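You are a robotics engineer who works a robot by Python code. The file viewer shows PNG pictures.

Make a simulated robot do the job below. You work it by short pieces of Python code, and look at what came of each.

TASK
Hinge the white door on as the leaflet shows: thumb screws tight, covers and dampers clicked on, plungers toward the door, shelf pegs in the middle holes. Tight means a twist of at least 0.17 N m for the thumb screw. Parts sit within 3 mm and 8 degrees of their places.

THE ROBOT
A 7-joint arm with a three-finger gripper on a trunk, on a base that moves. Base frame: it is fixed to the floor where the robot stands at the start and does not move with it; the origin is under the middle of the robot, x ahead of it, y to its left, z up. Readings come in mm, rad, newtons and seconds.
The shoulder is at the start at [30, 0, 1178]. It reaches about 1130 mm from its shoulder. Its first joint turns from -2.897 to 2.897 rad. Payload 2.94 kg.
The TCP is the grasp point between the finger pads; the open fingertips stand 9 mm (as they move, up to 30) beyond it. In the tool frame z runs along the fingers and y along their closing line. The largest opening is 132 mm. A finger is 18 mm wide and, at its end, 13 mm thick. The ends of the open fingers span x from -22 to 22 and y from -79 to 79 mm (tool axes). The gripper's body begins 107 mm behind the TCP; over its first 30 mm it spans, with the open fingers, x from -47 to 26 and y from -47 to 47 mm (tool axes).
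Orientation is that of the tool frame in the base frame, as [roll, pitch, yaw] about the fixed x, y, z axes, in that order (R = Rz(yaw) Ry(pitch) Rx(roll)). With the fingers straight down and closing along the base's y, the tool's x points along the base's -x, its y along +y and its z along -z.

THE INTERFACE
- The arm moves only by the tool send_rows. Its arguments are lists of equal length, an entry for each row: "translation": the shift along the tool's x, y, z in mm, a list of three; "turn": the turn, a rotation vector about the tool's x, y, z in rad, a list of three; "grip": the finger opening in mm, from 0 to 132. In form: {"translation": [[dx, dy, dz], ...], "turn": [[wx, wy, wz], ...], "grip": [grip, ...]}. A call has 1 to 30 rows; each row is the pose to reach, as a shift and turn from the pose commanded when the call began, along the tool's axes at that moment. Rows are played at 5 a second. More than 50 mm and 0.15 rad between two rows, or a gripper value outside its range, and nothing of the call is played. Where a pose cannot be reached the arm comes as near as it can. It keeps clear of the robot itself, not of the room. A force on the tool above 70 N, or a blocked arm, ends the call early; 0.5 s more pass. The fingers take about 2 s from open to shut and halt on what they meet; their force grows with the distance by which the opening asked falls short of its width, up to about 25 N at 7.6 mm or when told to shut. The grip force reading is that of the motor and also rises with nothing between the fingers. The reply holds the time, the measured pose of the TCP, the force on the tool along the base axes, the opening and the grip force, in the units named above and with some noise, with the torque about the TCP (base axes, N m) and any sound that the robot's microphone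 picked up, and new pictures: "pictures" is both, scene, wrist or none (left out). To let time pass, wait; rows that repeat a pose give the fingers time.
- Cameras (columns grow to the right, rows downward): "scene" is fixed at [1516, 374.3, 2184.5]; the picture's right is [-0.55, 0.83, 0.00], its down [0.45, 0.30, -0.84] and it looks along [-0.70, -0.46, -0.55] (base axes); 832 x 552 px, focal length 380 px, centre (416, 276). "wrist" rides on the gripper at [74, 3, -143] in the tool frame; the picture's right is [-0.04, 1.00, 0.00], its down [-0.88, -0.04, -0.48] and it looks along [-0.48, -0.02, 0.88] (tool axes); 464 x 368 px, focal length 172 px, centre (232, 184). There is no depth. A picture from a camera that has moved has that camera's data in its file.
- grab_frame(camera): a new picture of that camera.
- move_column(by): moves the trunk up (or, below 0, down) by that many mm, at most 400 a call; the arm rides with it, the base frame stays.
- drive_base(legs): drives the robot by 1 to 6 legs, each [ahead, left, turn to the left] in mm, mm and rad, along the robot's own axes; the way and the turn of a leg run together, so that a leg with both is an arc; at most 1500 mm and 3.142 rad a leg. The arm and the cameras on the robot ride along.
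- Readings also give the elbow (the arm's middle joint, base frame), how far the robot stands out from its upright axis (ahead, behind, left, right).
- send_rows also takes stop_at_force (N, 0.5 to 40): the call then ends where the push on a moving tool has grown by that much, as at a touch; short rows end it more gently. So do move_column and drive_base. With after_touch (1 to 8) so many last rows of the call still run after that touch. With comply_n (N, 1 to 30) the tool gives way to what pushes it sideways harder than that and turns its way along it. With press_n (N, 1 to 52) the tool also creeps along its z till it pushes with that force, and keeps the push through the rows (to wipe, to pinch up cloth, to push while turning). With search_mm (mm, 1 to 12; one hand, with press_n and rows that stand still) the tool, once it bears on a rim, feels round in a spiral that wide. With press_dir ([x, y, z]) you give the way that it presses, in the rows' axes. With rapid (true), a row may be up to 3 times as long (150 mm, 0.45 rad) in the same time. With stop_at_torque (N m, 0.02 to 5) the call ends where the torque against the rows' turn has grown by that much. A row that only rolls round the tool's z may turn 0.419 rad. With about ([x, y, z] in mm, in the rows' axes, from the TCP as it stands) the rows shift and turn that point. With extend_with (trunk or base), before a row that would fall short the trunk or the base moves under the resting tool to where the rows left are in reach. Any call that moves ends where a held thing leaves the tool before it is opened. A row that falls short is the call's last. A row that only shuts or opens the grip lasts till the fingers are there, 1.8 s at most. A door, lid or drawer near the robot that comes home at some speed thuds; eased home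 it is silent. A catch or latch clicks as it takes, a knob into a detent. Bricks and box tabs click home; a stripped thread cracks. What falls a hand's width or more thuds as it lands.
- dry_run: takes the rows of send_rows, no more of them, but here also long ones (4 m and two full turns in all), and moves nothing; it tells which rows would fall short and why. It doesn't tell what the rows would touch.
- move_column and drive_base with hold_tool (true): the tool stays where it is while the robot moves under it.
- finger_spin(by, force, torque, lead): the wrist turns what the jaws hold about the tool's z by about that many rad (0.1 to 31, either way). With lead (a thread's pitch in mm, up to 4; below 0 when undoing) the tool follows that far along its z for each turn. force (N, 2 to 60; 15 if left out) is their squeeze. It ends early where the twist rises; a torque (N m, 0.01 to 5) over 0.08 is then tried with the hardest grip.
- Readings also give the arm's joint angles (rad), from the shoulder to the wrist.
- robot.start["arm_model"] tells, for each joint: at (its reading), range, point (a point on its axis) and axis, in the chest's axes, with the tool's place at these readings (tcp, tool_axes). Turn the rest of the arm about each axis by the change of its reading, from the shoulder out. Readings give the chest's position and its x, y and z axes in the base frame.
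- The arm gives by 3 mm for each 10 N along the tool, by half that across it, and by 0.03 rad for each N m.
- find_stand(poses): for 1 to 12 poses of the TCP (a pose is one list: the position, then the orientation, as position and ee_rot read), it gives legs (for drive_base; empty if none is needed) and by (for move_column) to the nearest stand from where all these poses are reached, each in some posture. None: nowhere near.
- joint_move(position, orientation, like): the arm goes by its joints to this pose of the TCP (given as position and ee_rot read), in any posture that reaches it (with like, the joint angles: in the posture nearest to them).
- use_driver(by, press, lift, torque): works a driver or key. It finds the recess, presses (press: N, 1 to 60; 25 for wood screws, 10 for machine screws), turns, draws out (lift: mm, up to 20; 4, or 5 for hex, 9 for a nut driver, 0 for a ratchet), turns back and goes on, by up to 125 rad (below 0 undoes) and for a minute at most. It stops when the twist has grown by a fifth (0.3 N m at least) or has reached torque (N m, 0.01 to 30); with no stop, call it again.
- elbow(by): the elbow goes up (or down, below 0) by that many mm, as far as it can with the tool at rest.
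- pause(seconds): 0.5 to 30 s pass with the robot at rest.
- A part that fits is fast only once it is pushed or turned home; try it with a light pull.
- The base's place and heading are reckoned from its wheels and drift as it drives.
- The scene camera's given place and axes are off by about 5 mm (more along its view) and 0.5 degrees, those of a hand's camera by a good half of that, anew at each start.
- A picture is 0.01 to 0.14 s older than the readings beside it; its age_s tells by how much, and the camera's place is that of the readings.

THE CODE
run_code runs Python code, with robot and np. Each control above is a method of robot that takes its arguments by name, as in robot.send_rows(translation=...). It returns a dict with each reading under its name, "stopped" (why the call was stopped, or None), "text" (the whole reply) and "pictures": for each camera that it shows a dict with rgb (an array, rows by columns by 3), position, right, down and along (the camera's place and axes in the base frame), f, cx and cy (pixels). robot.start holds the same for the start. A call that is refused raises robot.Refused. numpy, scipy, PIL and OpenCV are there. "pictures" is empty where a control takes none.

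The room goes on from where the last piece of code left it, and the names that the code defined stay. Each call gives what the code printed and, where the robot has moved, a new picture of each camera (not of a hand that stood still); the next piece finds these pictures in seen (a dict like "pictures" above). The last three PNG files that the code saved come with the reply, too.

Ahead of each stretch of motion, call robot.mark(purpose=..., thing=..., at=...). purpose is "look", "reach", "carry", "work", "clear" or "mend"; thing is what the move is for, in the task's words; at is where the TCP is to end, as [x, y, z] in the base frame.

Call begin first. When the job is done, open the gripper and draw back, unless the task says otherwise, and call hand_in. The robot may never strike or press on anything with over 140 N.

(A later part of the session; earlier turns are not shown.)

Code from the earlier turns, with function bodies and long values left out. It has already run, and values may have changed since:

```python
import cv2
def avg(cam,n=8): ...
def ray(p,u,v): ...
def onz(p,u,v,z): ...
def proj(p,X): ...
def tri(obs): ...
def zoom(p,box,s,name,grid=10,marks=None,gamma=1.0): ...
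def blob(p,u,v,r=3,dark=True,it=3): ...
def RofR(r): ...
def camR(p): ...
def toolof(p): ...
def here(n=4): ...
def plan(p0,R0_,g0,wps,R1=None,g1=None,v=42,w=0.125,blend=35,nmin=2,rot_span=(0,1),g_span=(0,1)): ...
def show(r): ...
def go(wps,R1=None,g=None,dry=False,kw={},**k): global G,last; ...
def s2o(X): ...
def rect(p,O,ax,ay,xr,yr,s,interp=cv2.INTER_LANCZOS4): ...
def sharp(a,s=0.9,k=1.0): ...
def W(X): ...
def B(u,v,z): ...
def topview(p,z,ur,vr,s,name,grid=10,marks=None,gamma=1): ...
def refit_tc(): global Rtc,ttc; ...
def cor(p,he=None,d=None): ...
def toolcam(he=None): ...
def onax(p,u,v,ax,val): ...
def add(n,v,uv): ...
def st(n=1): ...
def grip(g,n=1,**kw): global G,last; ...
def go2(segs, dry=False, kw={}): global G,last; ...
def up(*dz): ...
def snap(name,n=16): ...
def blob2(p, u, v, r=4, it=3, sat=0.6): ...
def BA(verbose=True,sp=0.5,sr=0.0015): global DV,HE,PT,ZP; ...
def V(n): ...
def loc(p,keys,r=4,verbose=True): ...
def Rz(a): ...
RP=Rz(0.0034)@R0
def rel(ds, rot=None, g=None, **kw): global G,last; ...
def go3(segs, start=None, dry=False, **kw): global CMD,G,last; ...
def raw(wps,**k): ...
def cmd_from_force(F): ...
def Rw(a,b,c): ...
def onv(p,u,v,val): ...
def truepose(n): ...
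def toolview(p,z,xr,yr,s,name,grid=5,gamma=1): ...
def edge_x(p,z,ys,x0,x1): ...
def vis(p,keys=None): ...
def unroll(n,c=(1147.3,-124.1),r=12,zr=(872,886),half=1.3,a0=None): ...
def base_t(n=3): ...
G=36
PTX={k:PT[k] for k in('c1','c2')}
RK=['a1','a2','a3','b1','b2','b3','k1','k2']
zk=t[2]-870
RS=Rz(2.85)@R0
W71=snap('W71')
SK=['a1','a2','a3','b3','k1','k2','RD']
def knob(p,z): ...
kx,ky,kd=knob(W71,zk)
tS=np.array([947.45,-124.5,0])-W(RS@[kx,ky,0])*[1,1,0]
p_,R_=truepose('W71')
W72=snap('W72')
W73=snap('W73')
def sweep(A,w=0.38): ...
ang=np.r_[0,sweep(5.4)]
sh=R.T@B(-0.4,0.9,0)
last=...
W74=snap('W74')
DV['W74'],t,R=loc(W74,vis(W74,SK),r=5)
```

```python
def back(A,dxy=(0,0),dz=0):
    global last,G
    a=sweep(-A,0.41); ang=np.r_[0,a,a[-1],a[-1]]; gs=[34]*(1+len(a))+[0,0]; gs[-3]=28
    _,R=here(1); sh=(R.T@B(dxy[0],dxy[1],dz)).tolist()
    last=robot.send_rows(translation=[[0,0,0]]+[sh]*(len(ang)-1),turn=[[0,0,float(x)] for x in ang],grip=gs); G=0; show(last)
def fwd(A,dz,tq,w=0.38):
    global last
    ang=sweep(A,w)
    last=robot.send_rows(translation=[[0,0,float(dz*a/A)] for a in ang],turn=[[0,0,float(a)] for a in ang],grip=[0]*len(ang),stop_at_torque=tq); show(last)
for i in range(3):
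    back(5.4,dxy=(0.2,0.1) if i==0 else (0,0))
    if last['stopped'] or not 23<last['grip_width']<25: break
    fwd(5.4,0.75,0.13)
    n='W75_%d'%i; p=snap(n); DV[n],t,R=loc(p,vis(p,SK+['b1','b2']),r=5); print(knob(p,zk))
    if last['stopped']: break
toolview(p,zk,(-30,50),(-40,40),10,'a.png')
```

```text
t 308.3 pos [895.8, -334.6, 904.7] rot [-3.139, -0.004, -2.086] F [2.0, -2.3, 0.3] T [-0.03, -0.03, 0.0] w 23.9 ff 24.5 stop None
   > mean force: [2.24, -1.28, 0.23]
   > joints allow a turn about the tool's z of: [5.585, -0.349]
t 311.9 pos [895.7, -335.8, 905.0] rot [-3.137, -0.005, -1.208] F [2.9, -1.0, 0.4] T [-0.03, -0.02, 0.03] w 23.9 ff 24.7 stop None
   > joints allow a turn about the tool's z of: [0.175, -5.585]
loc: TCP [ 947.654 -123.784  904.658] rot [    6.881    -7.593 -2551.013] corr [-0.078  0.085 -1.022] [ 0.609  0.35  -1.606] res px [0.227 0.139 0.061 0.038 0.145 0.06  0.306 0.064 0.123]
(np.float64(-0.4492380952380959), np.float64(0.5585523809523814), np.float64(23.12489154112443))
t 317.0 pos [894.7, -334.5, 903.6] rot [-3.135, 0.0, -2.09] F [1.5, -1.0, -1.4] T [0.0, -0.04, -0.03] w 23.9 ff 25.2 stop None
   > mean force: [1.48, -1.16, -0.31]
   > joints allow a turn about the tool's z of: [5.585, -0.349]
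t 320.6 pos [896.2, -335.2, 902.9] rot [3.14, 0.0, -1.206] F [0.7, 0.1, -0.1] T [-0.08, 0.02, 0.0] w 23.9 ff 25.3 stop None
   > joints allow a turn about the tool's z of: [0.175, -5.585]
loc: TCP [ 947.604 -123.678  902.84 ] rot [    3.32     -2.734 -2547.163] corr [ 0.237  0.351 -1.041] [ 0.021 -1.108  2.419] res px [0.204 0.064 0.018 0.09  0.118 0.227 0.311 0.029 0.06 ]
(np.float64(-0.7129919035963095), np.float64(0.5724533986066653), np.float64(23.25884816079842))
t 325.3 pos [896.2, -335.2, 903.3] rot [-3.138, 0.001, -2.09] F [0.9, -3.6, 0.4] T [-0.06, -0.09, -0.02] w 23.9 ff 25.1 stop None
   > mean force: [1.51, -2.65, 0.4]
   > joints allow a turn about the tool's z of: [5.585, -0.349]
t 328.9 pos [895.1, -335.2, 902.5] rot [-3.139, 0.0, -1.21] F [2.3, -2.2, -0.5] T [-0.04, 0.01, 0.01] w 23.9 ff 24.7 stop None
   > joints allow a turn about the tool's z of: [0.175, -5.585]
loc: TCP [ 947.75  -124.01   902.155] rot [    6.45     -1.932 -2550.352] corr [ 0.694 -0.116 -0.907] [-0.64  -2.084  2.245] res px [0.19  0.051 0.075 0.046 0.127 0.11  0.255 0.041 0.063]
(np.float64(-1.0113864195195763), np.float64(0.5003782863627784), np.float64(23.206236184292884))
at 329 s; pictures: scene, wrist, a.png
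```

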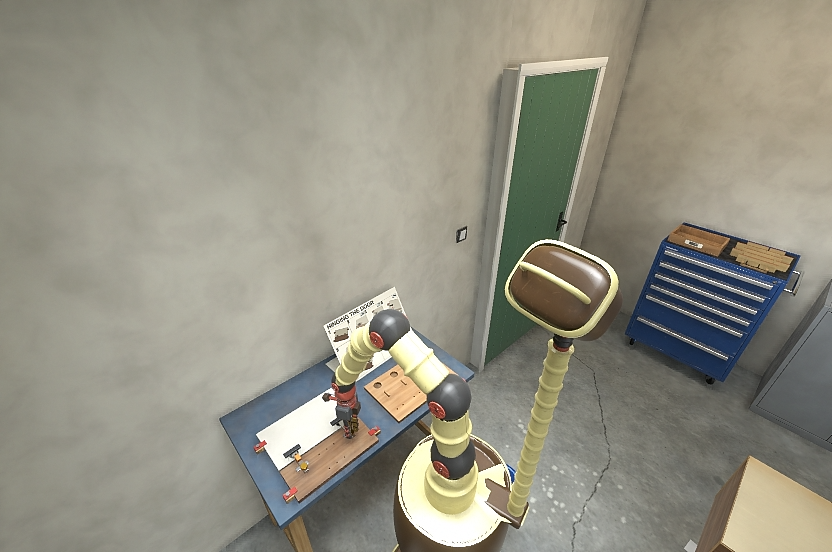

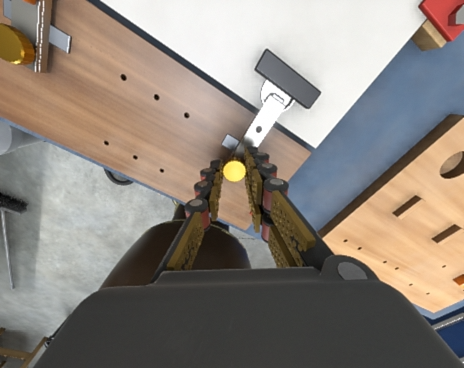

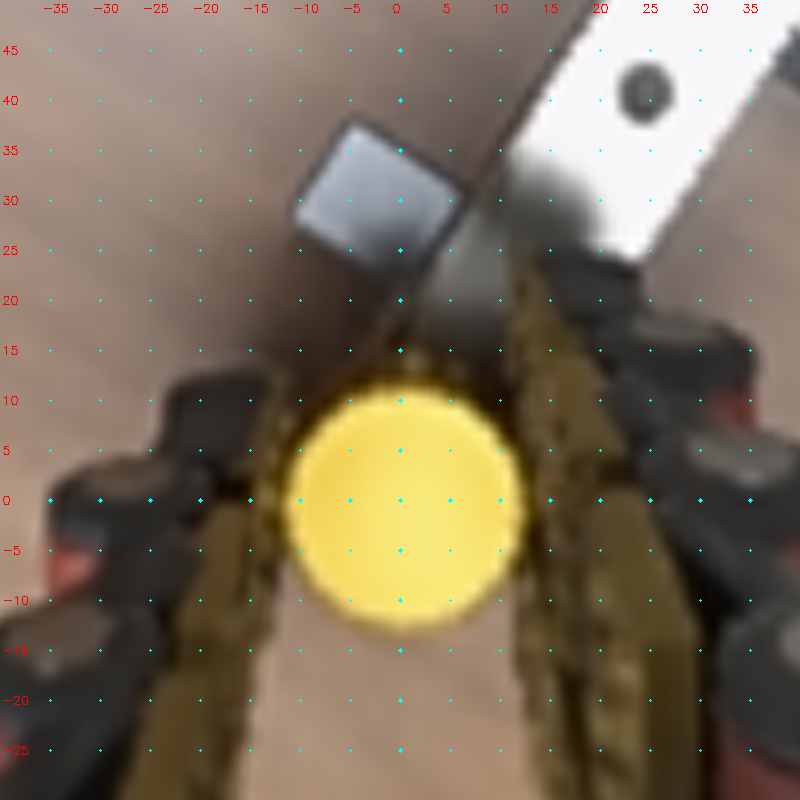

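```python
back(5.4,dxy=(0.3,-0.2),dz=1.0)
print(last['torque'])
fwd(5.3,0.5,0.2,w=0.21); st()
W76=snap('W76'); DV['W76'],t,R=loc(W76,vis(W76,SK+['b1','b2']),r=5)
```

```text
t 333.6 pos [895.5, -335.3, 903.7] rot [-3.139, -0.001, -2.088] F [1.9, -1.1, -0.2] T [0.01, -0.06, 0.01] w 24.3 ff 25.2 stop None
   > mean force: [2.0, -0.58, 0.7]
   > joints allow a turn about the tool's z of: [5.585, -0.349]
[0.01, -0.06, 0.01]
t 339.1 pos [894.7, -334.5, 901.2] rot [-3.137, 0.003, -0.063] F [1.8, 1.4, 0.0] T [-0.02, -0.06, -0.09] w 24.0 ff 24.7 stop stopped in row 22: the torque grew by the amount asked; the commanded pose is now the measured one
   > joints allow a turn about the tool's z of: [1.396, -4.538]
   > stopped in row 22: the torque grew by the amount asked; the commanded pose is now the measured one
W [ 946.715 -124.022  902.737] tilt/yaw mrad (u,v,z) [   -0.052     6.41  -1407.143]
loc: TCP [ 947.068 -124.334  902.002] rot [   -0.499     6.551 -1407.626] corr [ 0.353 -0.311 -0.735] [-0.231  0.366 -0.481] res px [0.036 0.033 0.004 0.012 0.084]
at 339 s; pictures: scene, wrist
```

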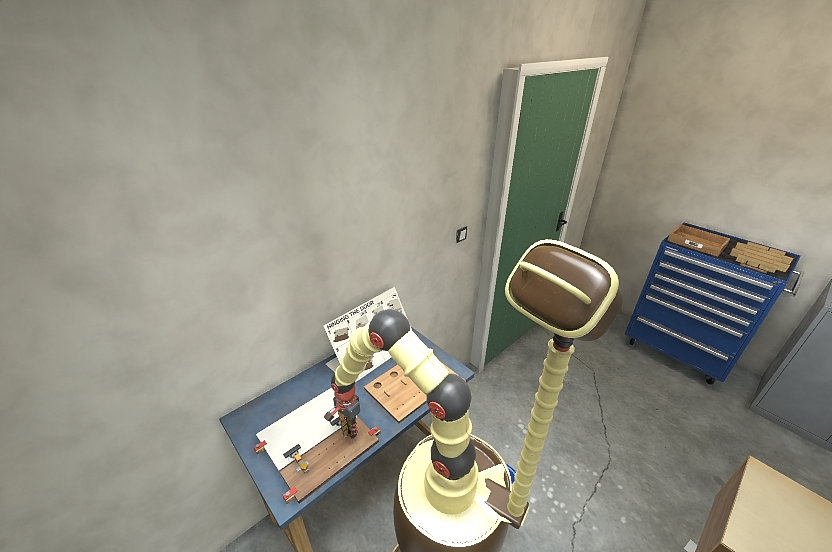

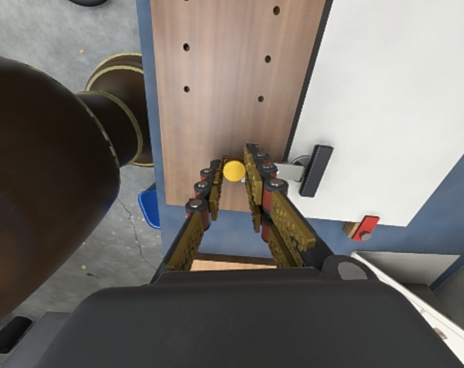

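```python
ang=[0.07,0.17,0.27,0.37,0.47,0.56,0.64,0.71,0.77,0.82,0.85]; gs=[0]*6+[36]*5
last=robot.send_rows(translation=[[0,0,-0.4]]*len(ang),turn=[[0,0,a] for a in ang],grip=gs); show(last); G=36; CMD=None; a=st()
assert last['grip_width']>32 and not last['stopped']
W77=snap('W77'); DV['W77'],t,R=loc(W77,vis(W77,SK+['b1','b2']),r=5)
robot.mark(purpose='reach',thing='damper',at=B(487.6,-148.3,888).tolist())
go3([raw([t+[0,0,8]]),dict(wps=[t+[0,0,34],(530,-146,930),(487.6,-148.3,911)],R=RP,g=34,blend=12,w=0.14,rot_span=(0.02,1)),raw([(487.6,-148.3,z) for z in(909,908)])],start=truepose('W77')); st()
W78=snap('W78'); zoom(W78,(60,40,464,260),4,'b.png',grid=20)
```

```text
t 341.6 pos [894.5, -334.7, 902.3] rot [-3.14, 0.004, -0.914] F [0.7, 0.9, -1.2] T [-0.02, 0.0, -0.03] w 35.7 ff 0.0 stop None
   > joints allow a turn about the tool's z of: [0.524, -5.411]
W [ 946.484 -123.26   901.919] tilt/yaw mrad (u,v,z) [    0.174     7.048 -2259.968]
loc: TCP [ 946.8   -123.135  902.364] rot [    2.591     6.575 -2259.529] corr [0.316 0.125 0.445] [ 0.484 -1.912  0.433] res px [0.15  0.069 0.134 0.071 0.285 0.108 0.058]
t 347.2 pos [443.2, -257.5, 908.2] rot [-3.137, 0.004, 1.349] F [0.1, 0.0, 1.1] T [-0.01, 0.01, -0.01] w 35.7 ff 0.0 stop None
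   > joints allow a turn about the tool's z of: [3.665, -2.269]
rows 22 actual-cmd [ 0.909 -3.511  0.906] [-4.727  5.662  2.67 ]
W [ 488.509 -151.811  908.906] tilt/yaw mrad (u,v,z) [-4.717  5.67   6.07 ]
at 347 s; pictures: scene, wrist, b.png
```

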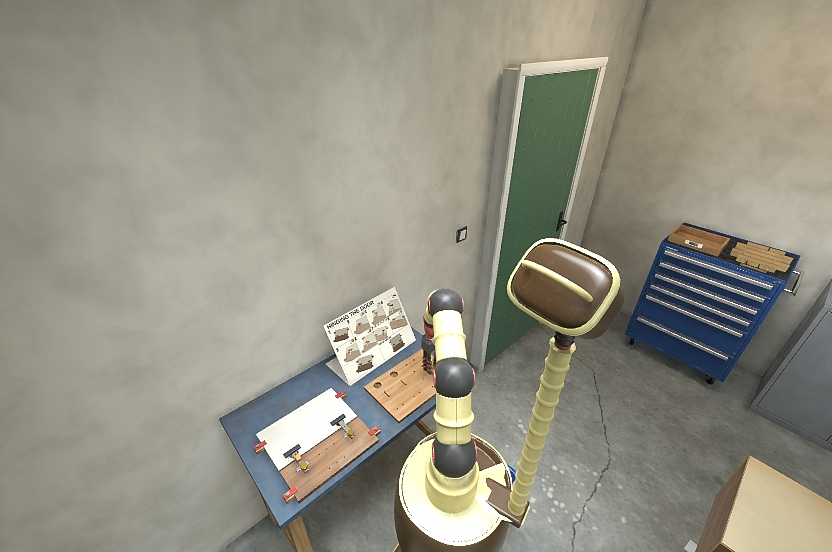

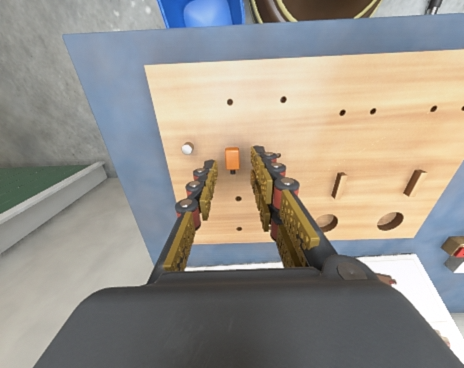

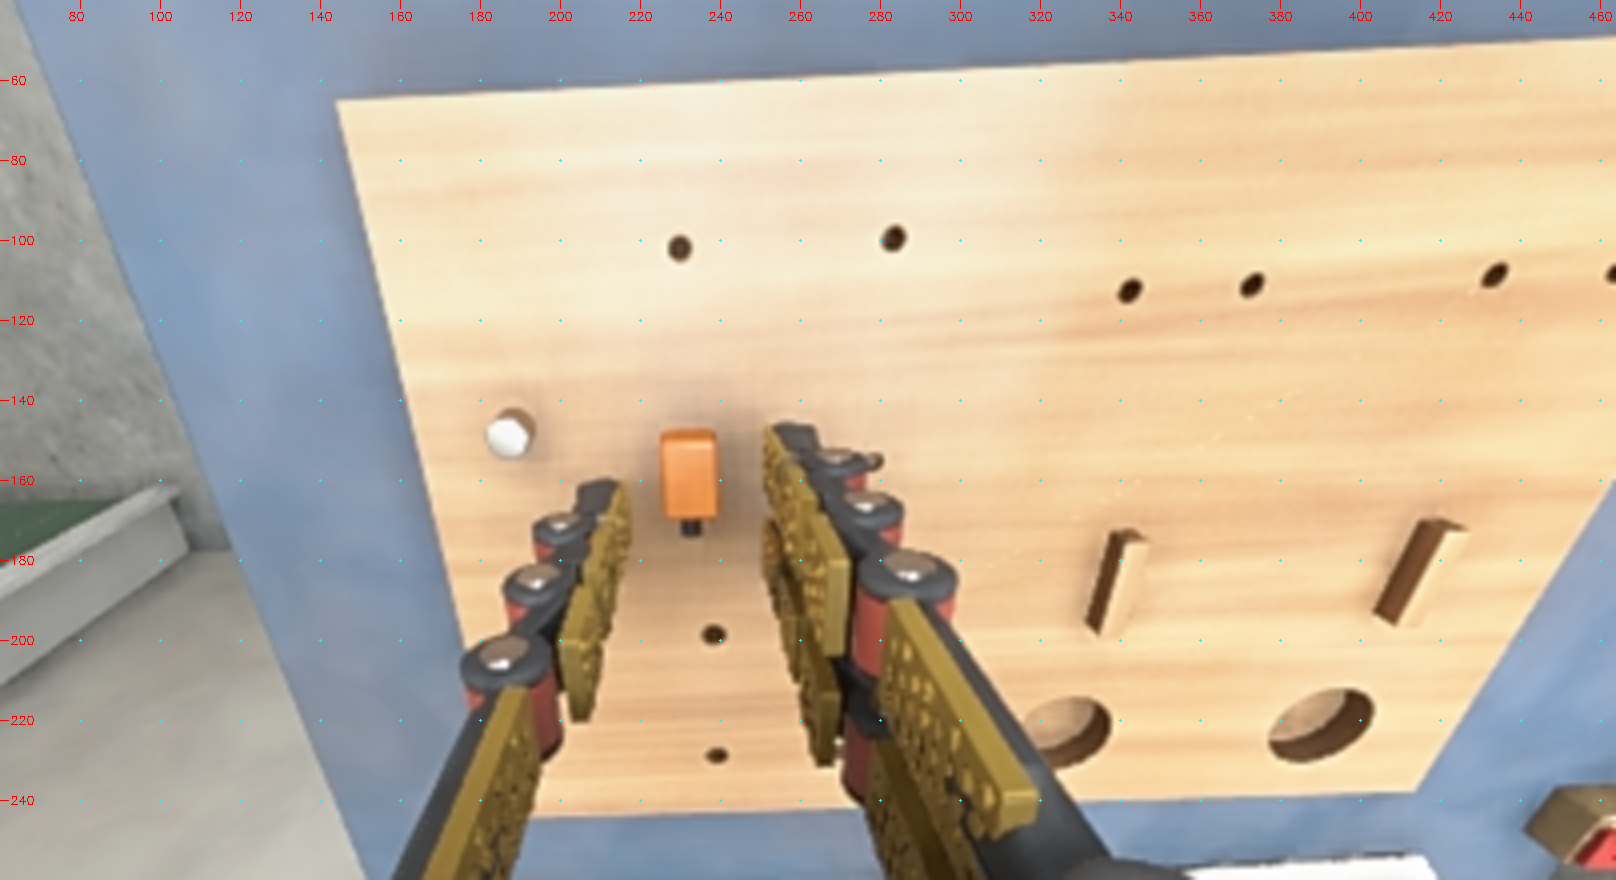

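```python
BK=['k1','k3','k4','c1','sh1']; DV['W78'],t,R=loc(W78,BK,r=5); q=V('W78')
for k,uv in(('sh2',(230,102)),('c3',(239.2,228.7))): PT[k]=PTX[k]=W(onz(q,*blob2(W78,*uv,r=5),854.6)); print(PT[k])
topview(q,866.5,(425,510),(-175,-120),9,'a.png',grid=5)
go3([dict(wps=[(487.5,-148.8,898),(487.5,-148.8,888.5)],R=Rw(-1,2,4),g=26,v=7,blend=4),raw([(487.5,-148.8,888.2)])],start=truepose('W78'),stop_at_force=5); st()
BK=['k3','k4','c1','sh1','sh2','c3']
W79=snap('W79'); DV['W79'],t,R=loc(W79,BK,r=5); toolview(W79,t[2]-866.5,(-30,30),(-40,40),12,'b.png')
```

```text
loc: TCP [ 489.197 -151.669  908.799] rot [-4.926  5.853  6.01 ] corr [ 0.688  0.142 -0.107] [-0.209  0.182 -0.06 ] res px [0.056 0.074 0.103 0.035 0.103]
[487.308 -89.202 854.6  ]
[ 493.97  -264.311  854.6  ]
t 348.7 pos [440.6, -254.0, 887.2] rot [-3.14, 0.002, 1.351] F [0.4, -0.1, -0.5] T [0.0, 0.02, -0.02] w 27.7 ff 0.1 stop None
   > joints allow a turn about the tool's z of: [3.665, -2.269]
rows 7 actual-cmd [-0.834  0.129 -0.07 ] [-0.215 -0.099  1.715]
W [ 486.666 -148.671  888.13 ] tilt/yaw mrad (u,v,z) [-1.217  1.901  5.714]
loc: TCP [ 486.304 -148.269  888.002] rot [-1.57   2.759  5.684] corr [-0.361  0.402 -0.128] [-0.356  0.857 -0.031] res px [0.083 0.008 0.081 0.144 0.115 0.07 ]
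at 349 s; pictures: scene, wrist, a.png, b.png
```

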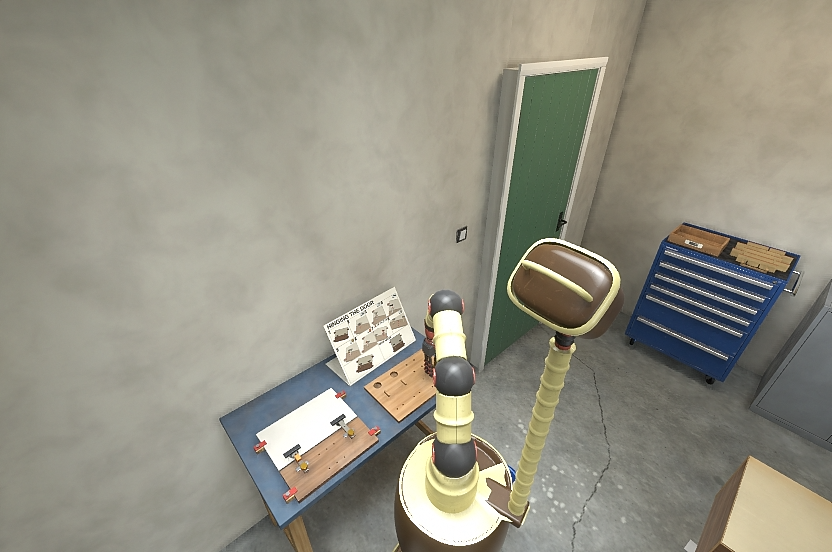

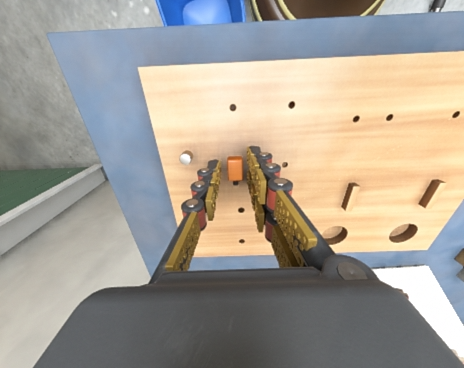

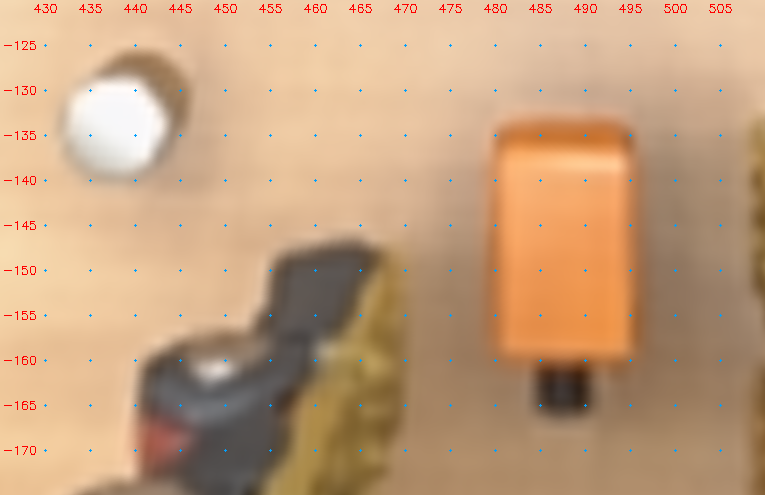

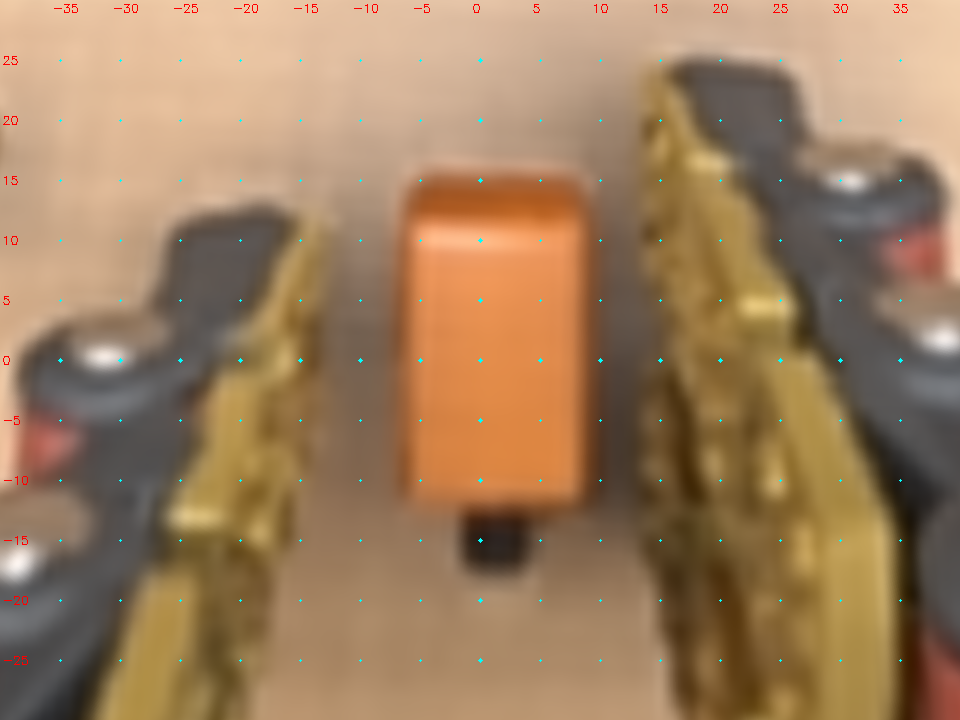

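```python
for n in('W60','W67','W71','W75_2','W77'):
    q=V(n); print(n,W(onz(q,*blob2(q,*proj(q,B(*PT['RD'])),r=5),870.4)))
c=W(CMD[0])+[1.0,-0.3,0]
go3([raw([c],g=22),raw([c]*2,g=0)]); st()
assert 15<last['grip_width']<17
W80=snap('W80'); DV['W80'],t,R=loc(W80,BK,r=5); zd2=t[2]-866.5; toolview(W80,zd2,(-30,30),(-40,40),12,'a.png')
pin=R.T@(B(487.4,-149.4,852)-B(*t)); print('pin in tool',pin); pin[1]=0.1
RD=Rw(-1,0,3); tD=np.array([947.6,-170.3,0])-W(RD@pin)*[1,1,0]+[0,0,t[2]+15.6]; print(tD)
robot.mark(purpose='carry',thing='damper',at=B(*tD).tolist())
go3([raw([t+[0,0,z] for z in(3,8,15)]),dict(wps=[t+[0,0,46],(925,-173,937),(tD[0],tD[1],922)],R=RD,blend=22),raw([(tD[0],tD[1],z) for z in(920,919,918.5)])],start=truepose('W80')); st()
W81=snap('W81'); DV['W81'],t,R=loc(W81,RK[:6]+['k2'],r=5); toolview(W81,zd2,(-30,60),(-40,40),10,'b.png')
```

```text
W60 [ 947.586 -170.197  870.4  ]
W67 [ 947.516 -170.338  870.4  ]
W71 [ 947.548 -170.683  870.4  ]
W75_2 [ 947.493 -170.5    870.4  ]
W77 [ 947.356 -170.385  870.4  ]
t 350.0 pos [441.4, -253.4, 887.8] rot [-3.141, 0.0, 1.351] F [-0.2, -0.7, 0.0] T [0.01, -0.02, 0.01] w 16.1 ff 25.0 stop None
   > mean force: [0.28, 0.02, 0.05]
   > joints allow a turn about the tool's z of: [3.665, -2.269]
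rows 3 actual-cmd [-2.22   0.995  1.363] [-0.774 -2.918  1.397]
W [ 486.28  -148.105  889.563] tilt/yaw mrad (u,v,z) [-1.782 -0.917  5.395]
loc: TCP [ 487.561 -147.492  888.262] rot [-1.394  0.075  5.544] corr [ 1.281  0.612 -1.3  ] [0.385 0.993 0.148] res px [0.071 0.037 0.083 0.136 0.064 0.053]
pin in tool [-1.856 -0.169 36.265]
[ 947.494 -168.408  903.862]
t 355.2 pos [883.8, -379.3, 919.4] rot [3.139, -0.002, 1.349] F [-0.4, 0.6, 0.3] T [0.0, 0.01, -0.03] w 16.1 ff 24.9 stop None
   > joints allow a turn about the tool's z of: [2.793, -3.142]
rows 21 actual-cmd [-1.835 -2.988  1.841] [ 2.159 -1.751  3.17 ]
W [ 945.659 -171.396  920.341] tilt/yaw mrad (u,v,z) [ 1.156 -1.756  6.169]
loc: TCP [ 946.465 -171.365  919.308] rot [ 1.275 -3.652  5.259] corr [ 0.806  0.031 -1.033] [ 0.125 -1.895 -0.91 ] res px [0.06  0.111 0.017 0.122 0.079 0.061 0.048]
at 355 s; pictures: scene, wrist, a.png, b.png
```

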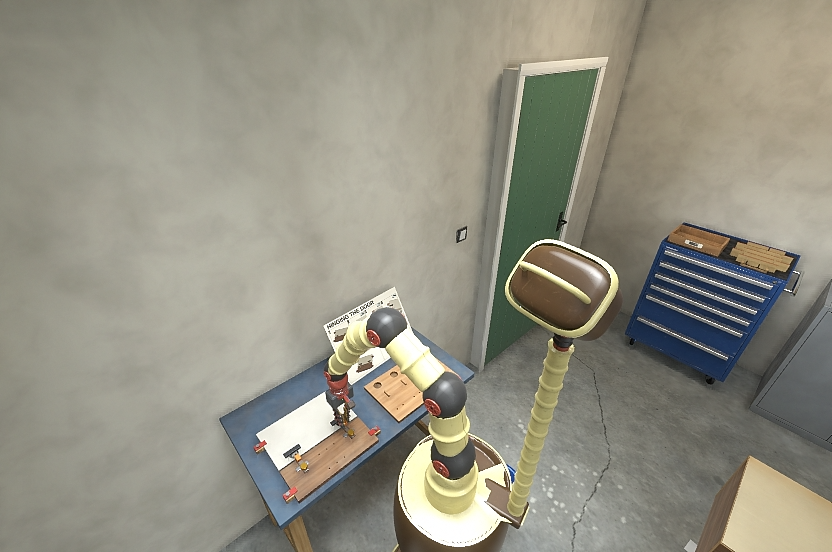

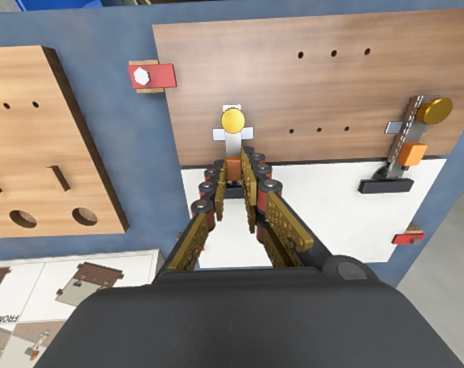

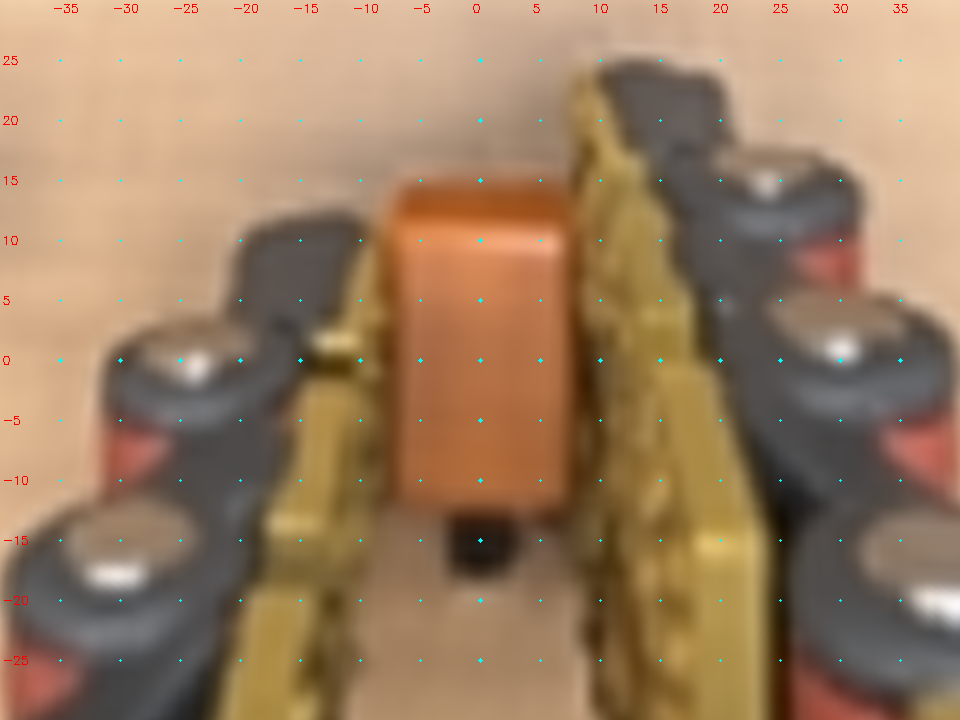

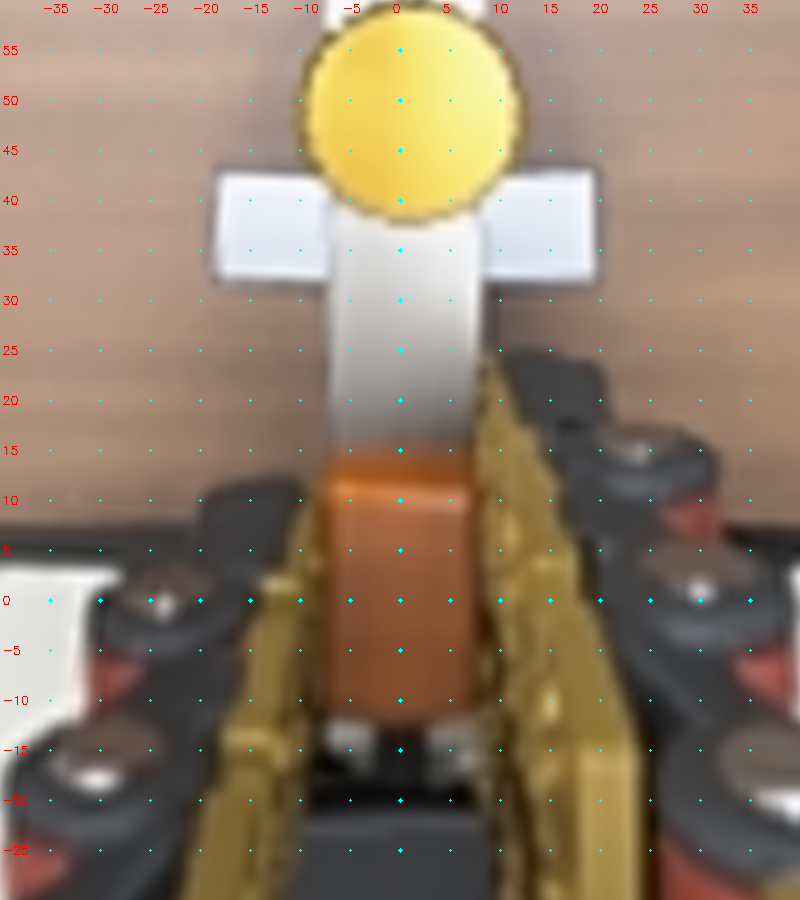

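```python
tD=np.array([947.4,-169.0,903.9]); p_,R_=truepose('W81')
go3([raw([(tD[0],tD[1],z) for z in (917.5,916,914.5,913,911.5,910,908.5,907,905.5,904,903,902,901,900.5)],R=RD)],start=(p_+B(0.1,0.3,0),R_),stop_at_force=5); st()
W82=snap('W82'); DV['W82'],t,R=loc(W82,RK[:6]+['k2'],r=5); toolview(W82,zd2,(-30,60),(-40,40),10,'b.png')
```

```text
t 358.4 pos [884.9, -377.1, 902.8] rot [-3.135, 0.003, 1.341] F [-3.8, 0.2, -1.2] T [0.03, 0.05, 0.03] w 16.1 ff 24.5 stop stopped in row 14: the force on the tool changed by as much as was asked; the commanded pose now lies on the row's line, as far along as the tool got
   > joints allow a turn about the tool's z of: [2.793, -3.142]
   > heard: snap
   > stopped in row 14: the force on the tool changed by as much as was asked; the commanded pose now lies on the row's line, as far along as the tool got
W [ 947.765 -169.457  903.642] tilt/yaw mrad (u,v,z) [-3.898  4.606 -4.497]
loc: TCP [ 947.216 -169.232  903.704] rot [-3.141  3.683 -3.88 ] corr [-0.548  0.225  0.062] [ 0.757 -0.923  0.616] res px [0.069 0.047 0.047 0.092 0.16  0.059 0.029]
at 358 s; pictures: scene, wrist, b.png
```

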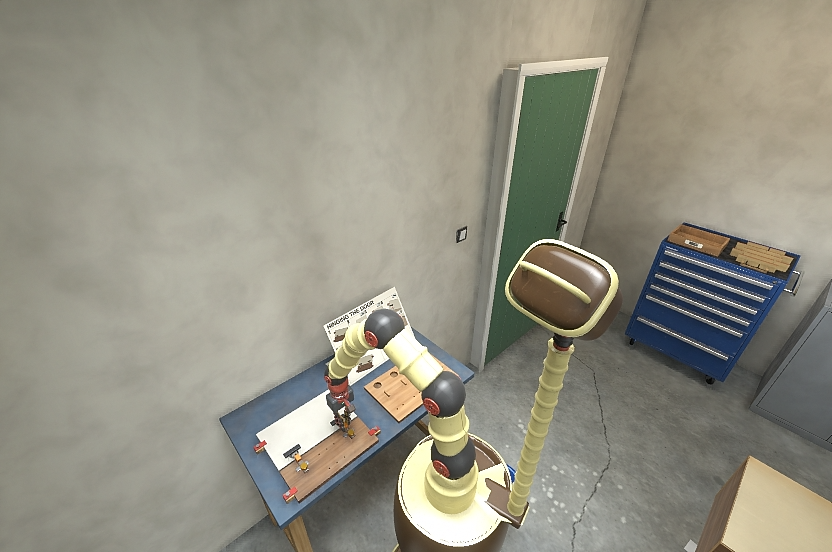

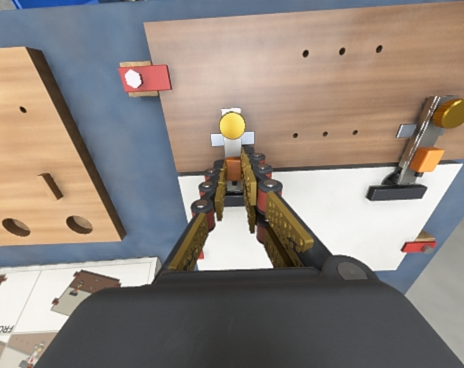

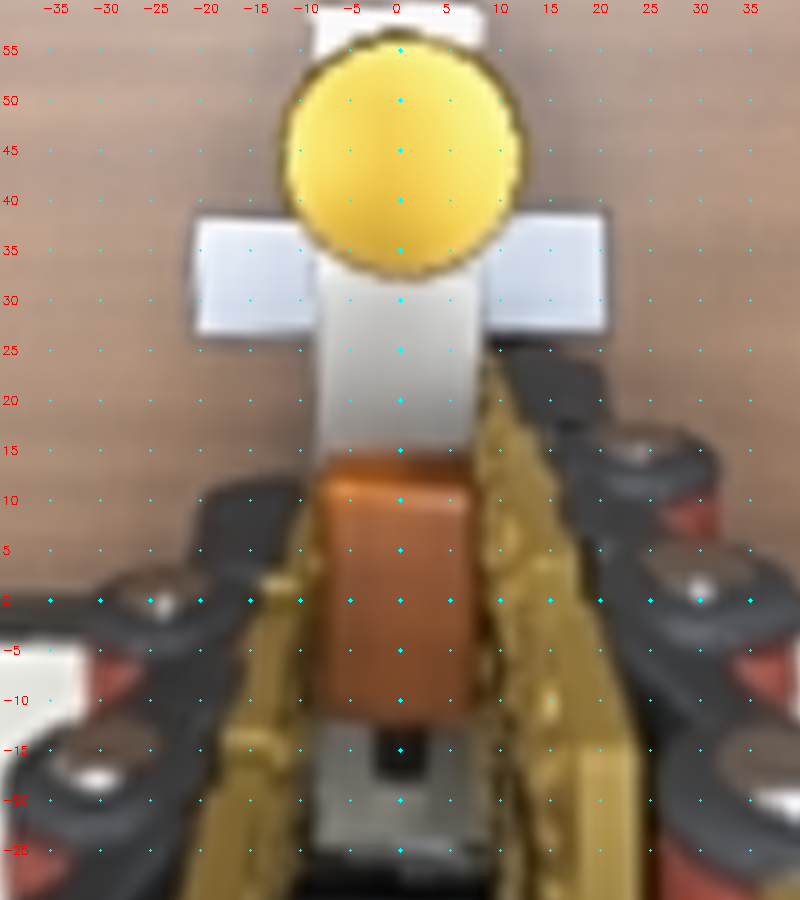

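```python
robot.mark(purpose='work',thing='damper',at=B(*tD).tolist())
rel([(-0.4,0,z) for z in (-2,-4,-4,-1.5,1.3,1.3,1.3)])
W83=snap('W83'); DV['W83'],t,R=loc(W83,RK[:6]+['k2'],r=5)
assert last['mean force'][2]<-1.3 and t[2]<904.3
a=t.copy(); p_,R_=truepose('W83'); s0=(p_-np.array(last['mean force'])*[.15,.15,.3],R_)
robot.mark(purpose='clear',thing='damper',at=B(*(a+[0,0,20])).tolist())
go3([raw([a+[0,0,.5]],g=30),raw([a+[0,0,7],a+[0,0,19]])],start=s0)
W84=snap('W84'); DV['W84'],t,R=loc(W84,RK[:6]+['k2'],r=5)
robot.mark(purpose='reach',thing='shelf peg',at=B(437.7,-204.3,887).tolist())
go3([dict(wps=[(925,-171,933),(480,-201,926),(437.7,-204.3,911)],R=RP,g=30,blend=30),raw([(437.7,-204.3,z) for z in(909,908)])],start=truepose('W84')); st()
W85=snap('W85'); zoom(W85,(100,0,464,240),4,'b.png',grid=20); topview(V('W84'),882.5,(905,990),(-235,-100),6,'a.png')
```

```text
t 359.9 pos [884.8, -377.0, 902.8] rot [-3.137, 0.005, 1.341] F [-2.9, -2.9, -5.0] T [-0.04, 0.0, 0.02] w 16.1 ff 24.7 stop None
   > mean force: [-1.73, -1.85, -3.1]
   > joints allow a turn about the tool's z of: [2.793, -3.142]
loc: TCP [ 947.174 -169.201  903.698] rot [-4.315  2.304 -3.57 ] corr [-0.571  0.234 -0.005] [ 0.468 -0.9    0.659] res px [0.083 0.061 0.035 0.099 0.165 0.078 0.029]
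t 362.6 pos [885.5, -376.5, 922.9] rot [-3.137, 0.005, 1.341] F [0.4, 0.9, 0.2] T [-0.03, 0.02, -0.03] w 29.6 ff 0.1 stop None
   > joints allow a turn about the tool's z of: [2.793, -3.142]
rows 3 actual-cmd [-1.238  1.311 -0.27 ] [ 0.661  3.028 -0.042]
loc: TCP [ 947.303 -168.019  922.655] rot [-3.393  2.751 -3.27 ] corr [ 1.367 -0.129  0.228] [ 0.262 -2.582  0.339] res px [0.111 0.043 0.049 0.042 0.102 0.033 0.029]
t 367.0 pos [380.4, -301.8, 906.9] rot [3.138, -0.002, 1.351] F [-0.5, 0.0, -0.5] T [-0.03, -0.03, -0.02] w 29.6 ff 0.0 stop None
   > joints allow a turn about the tool's z of: [3.665, -2.269]
rows 17 actual-cmd [-0.609 -3.095 -0.704] [ 3.179 -0.322  2.812]
W [ 437.091 -207.395  907.296] tilt/yaw mrad (u,v,z) [ 3.179 -0.328  6.212]
at 367 s; pictures: scene, wrist, b.png, a.png
```

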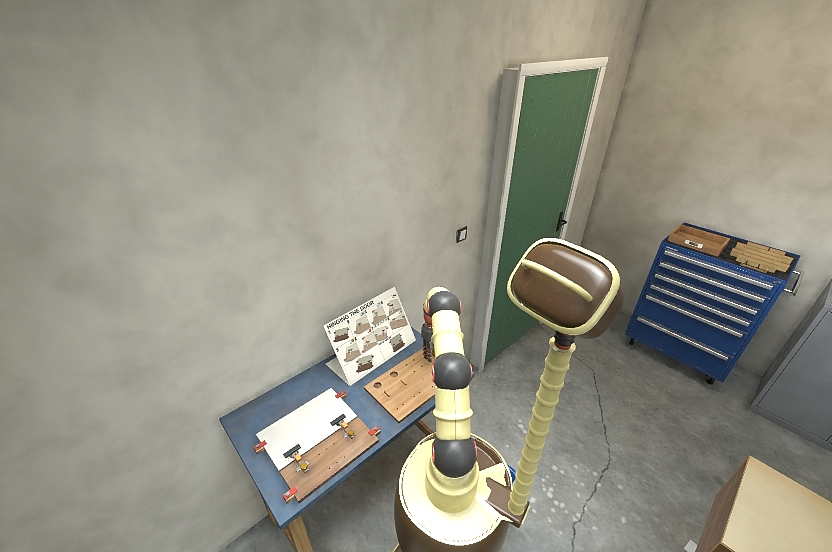

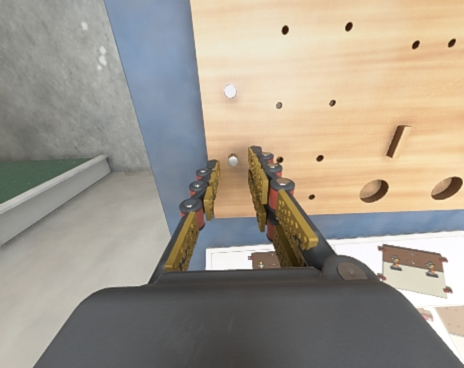

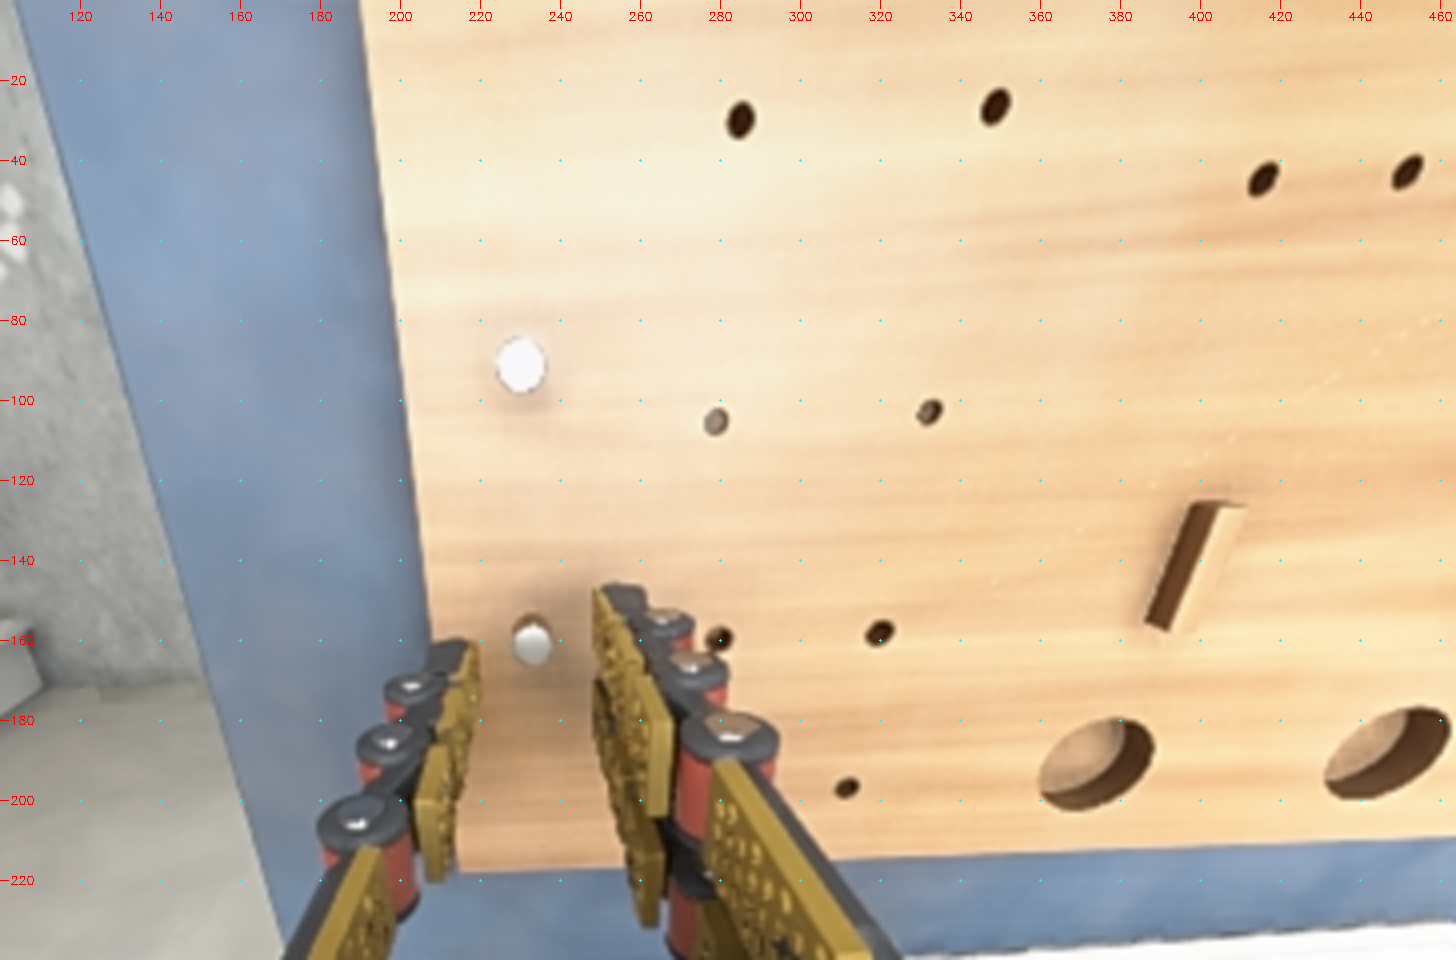

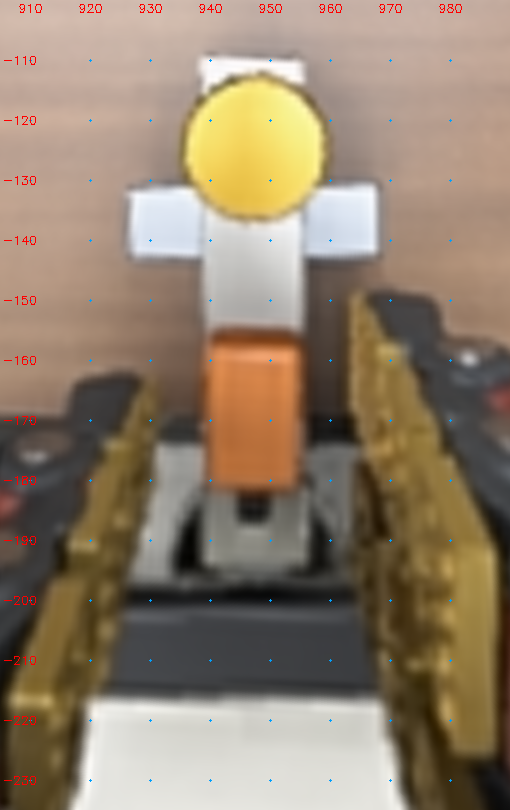

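```python
BK=['sh1','sh2','k3','dh1','c2']; DV['W85'],t,R=loc(W85,BK,r=6.5); q=V('W85')
g1=W(onz(q,230.3,91,866.5)); g2=W(onz(q,233.2,161.2,866.5)); print(g1,g2)
PT['dh2']=PTX['dh2']=W(onz(q,*blob2(W85,279,105.3,r=5),854.6)); BK.append('dh2')
go3([dict(wps=[(g2[0]-0.6,g2[1],897),(g2[0]-0.6,g2[1],887.3)],R=Rw(1,0,4),g=22,v=7,blend=4),raw([(g2[0]-0.6,g2[1],887)])],start=truepose('W85'),stop_at_force=4); st()
W86=snap('W86'); DV['W86'],t,R=loc(W86,BK,r=7); toolview(W86,t[2]-866.5,(-25,25),(-30,30),14,'b.png')
```

```text
loc: TCP [ 438.251 -207.146  906.914] rot [3.615 0.599 5.294] corr [ 1.16   0.249 -0.382] [ 0.433  0.93  -0.916] res px [0.21  0.045 0.082 0.213 0.214]
[ 437.493 -134.089  866.5  ] [ 437.774 -204.034  866.5  ]
t 368.7 pos [382.1, -296.3, 888.1] rot [-3.138, 0.002, 1.35] F [0.5, -0.1, 0.2] T [0.04, -0.01, 0.01] w 21.7 ff 0.1 stop None
   > joints allow a turn about the tool's z of: [3.665, -2.269]
rows 7 actual-cmd [-0.488  0.246  1.846] [-1.107  1.656  2.181]
W [ 436.686 -203.788  888.846] tilt/yaw mrad (u,v,z) [-0.104  1.66   6.18 ]
loc: TCP [ 437.681 -203.128  888.296] rot [0.518 3.971 5.273] corr [ 0.996  0.66  -0.55 ] [ 0.614  2.313 -0.908] res px [0.224 0.047 0.137 0.228 0.262 0.092]
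at 369 s; pictures: scene, wrist, b.png
```

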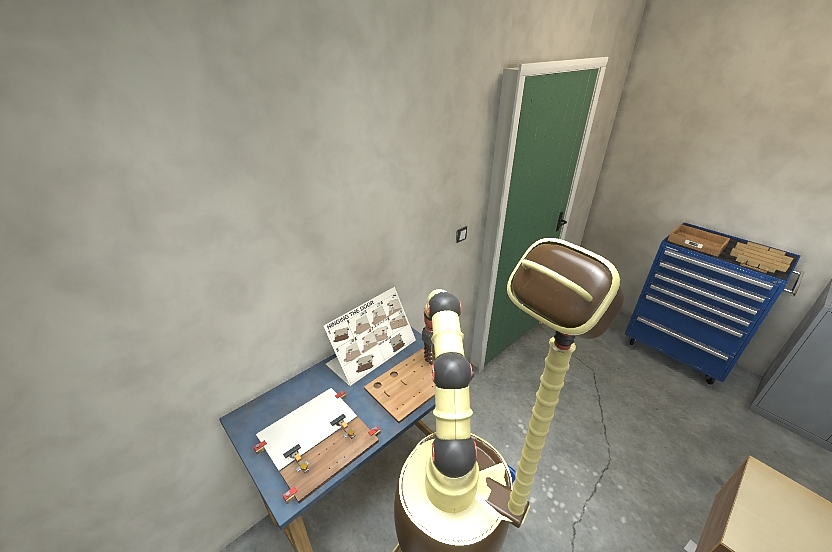

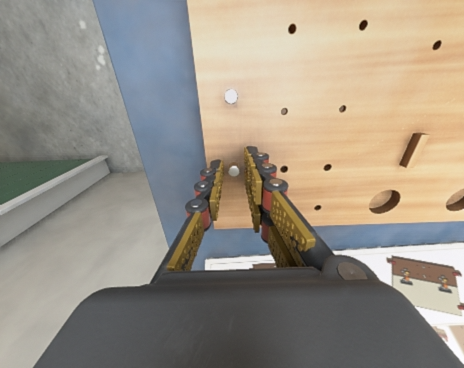

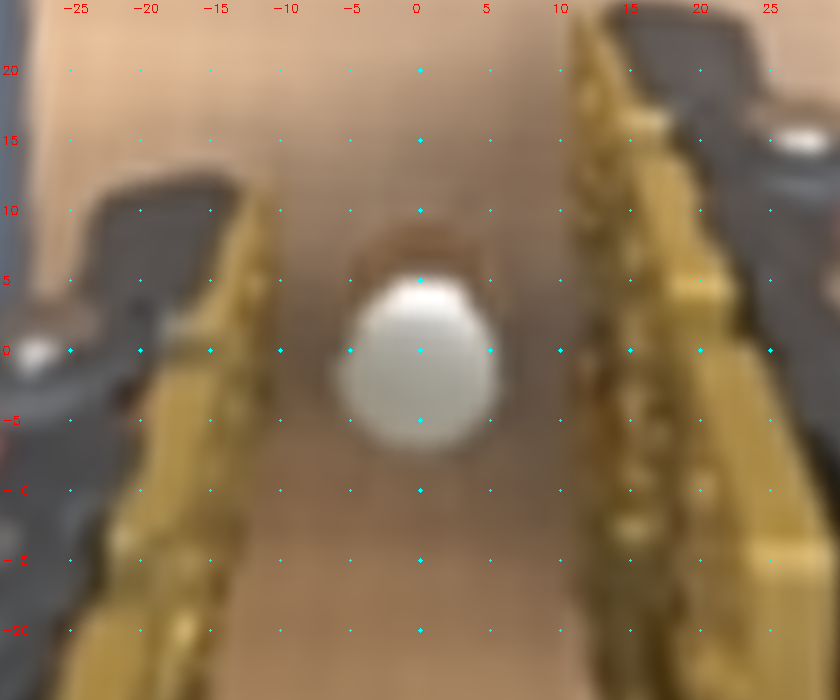

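```python
c=W(CMD[0])+[-0.7,-1.0,-1.2]
go3([raw([c],g=18),raw([c]*2,g=0)]); st()
W87=snap('W87'); DV['W87'],t,R=loc(W87,BK,r=7); zg=t[2]-866.5; toolview(W87,zg,(-25,25),(-30,30),14,'b.png')
```

```text
t 370.0 pos [380.3, -296.8, 886.3] rot [-3.14, 0.001, 1.35] F [0.5, 0.6, -0.4] T [0.01, 0.04, -0.01] w 9.5 ff 24.6 stop None
   > mean force: [-0.04, -0.35, -0.01]
   > joints allow a turn about the tool's z of: [3.665, -2.269]
rows 3 actual-cmd [-0.508  1.231  0.401] [-0.451  2.707  1.081]
W [ 435.966 -203.803  886.201] tilt/yaw mrad (u,v,z) [0.554 2.709 5.08 ]
loc: TCP [ 436.741 -204.223  886.209] rot [1.545 3.455 5.03 ] corr [ 0.775 -0.419  0.008] [ 0.989  0.748 -0.051] res px [0.267 0.027 0.076 0.386 0.326 0.058]
at 370 s; pictures: scene, wrist, b.png
```

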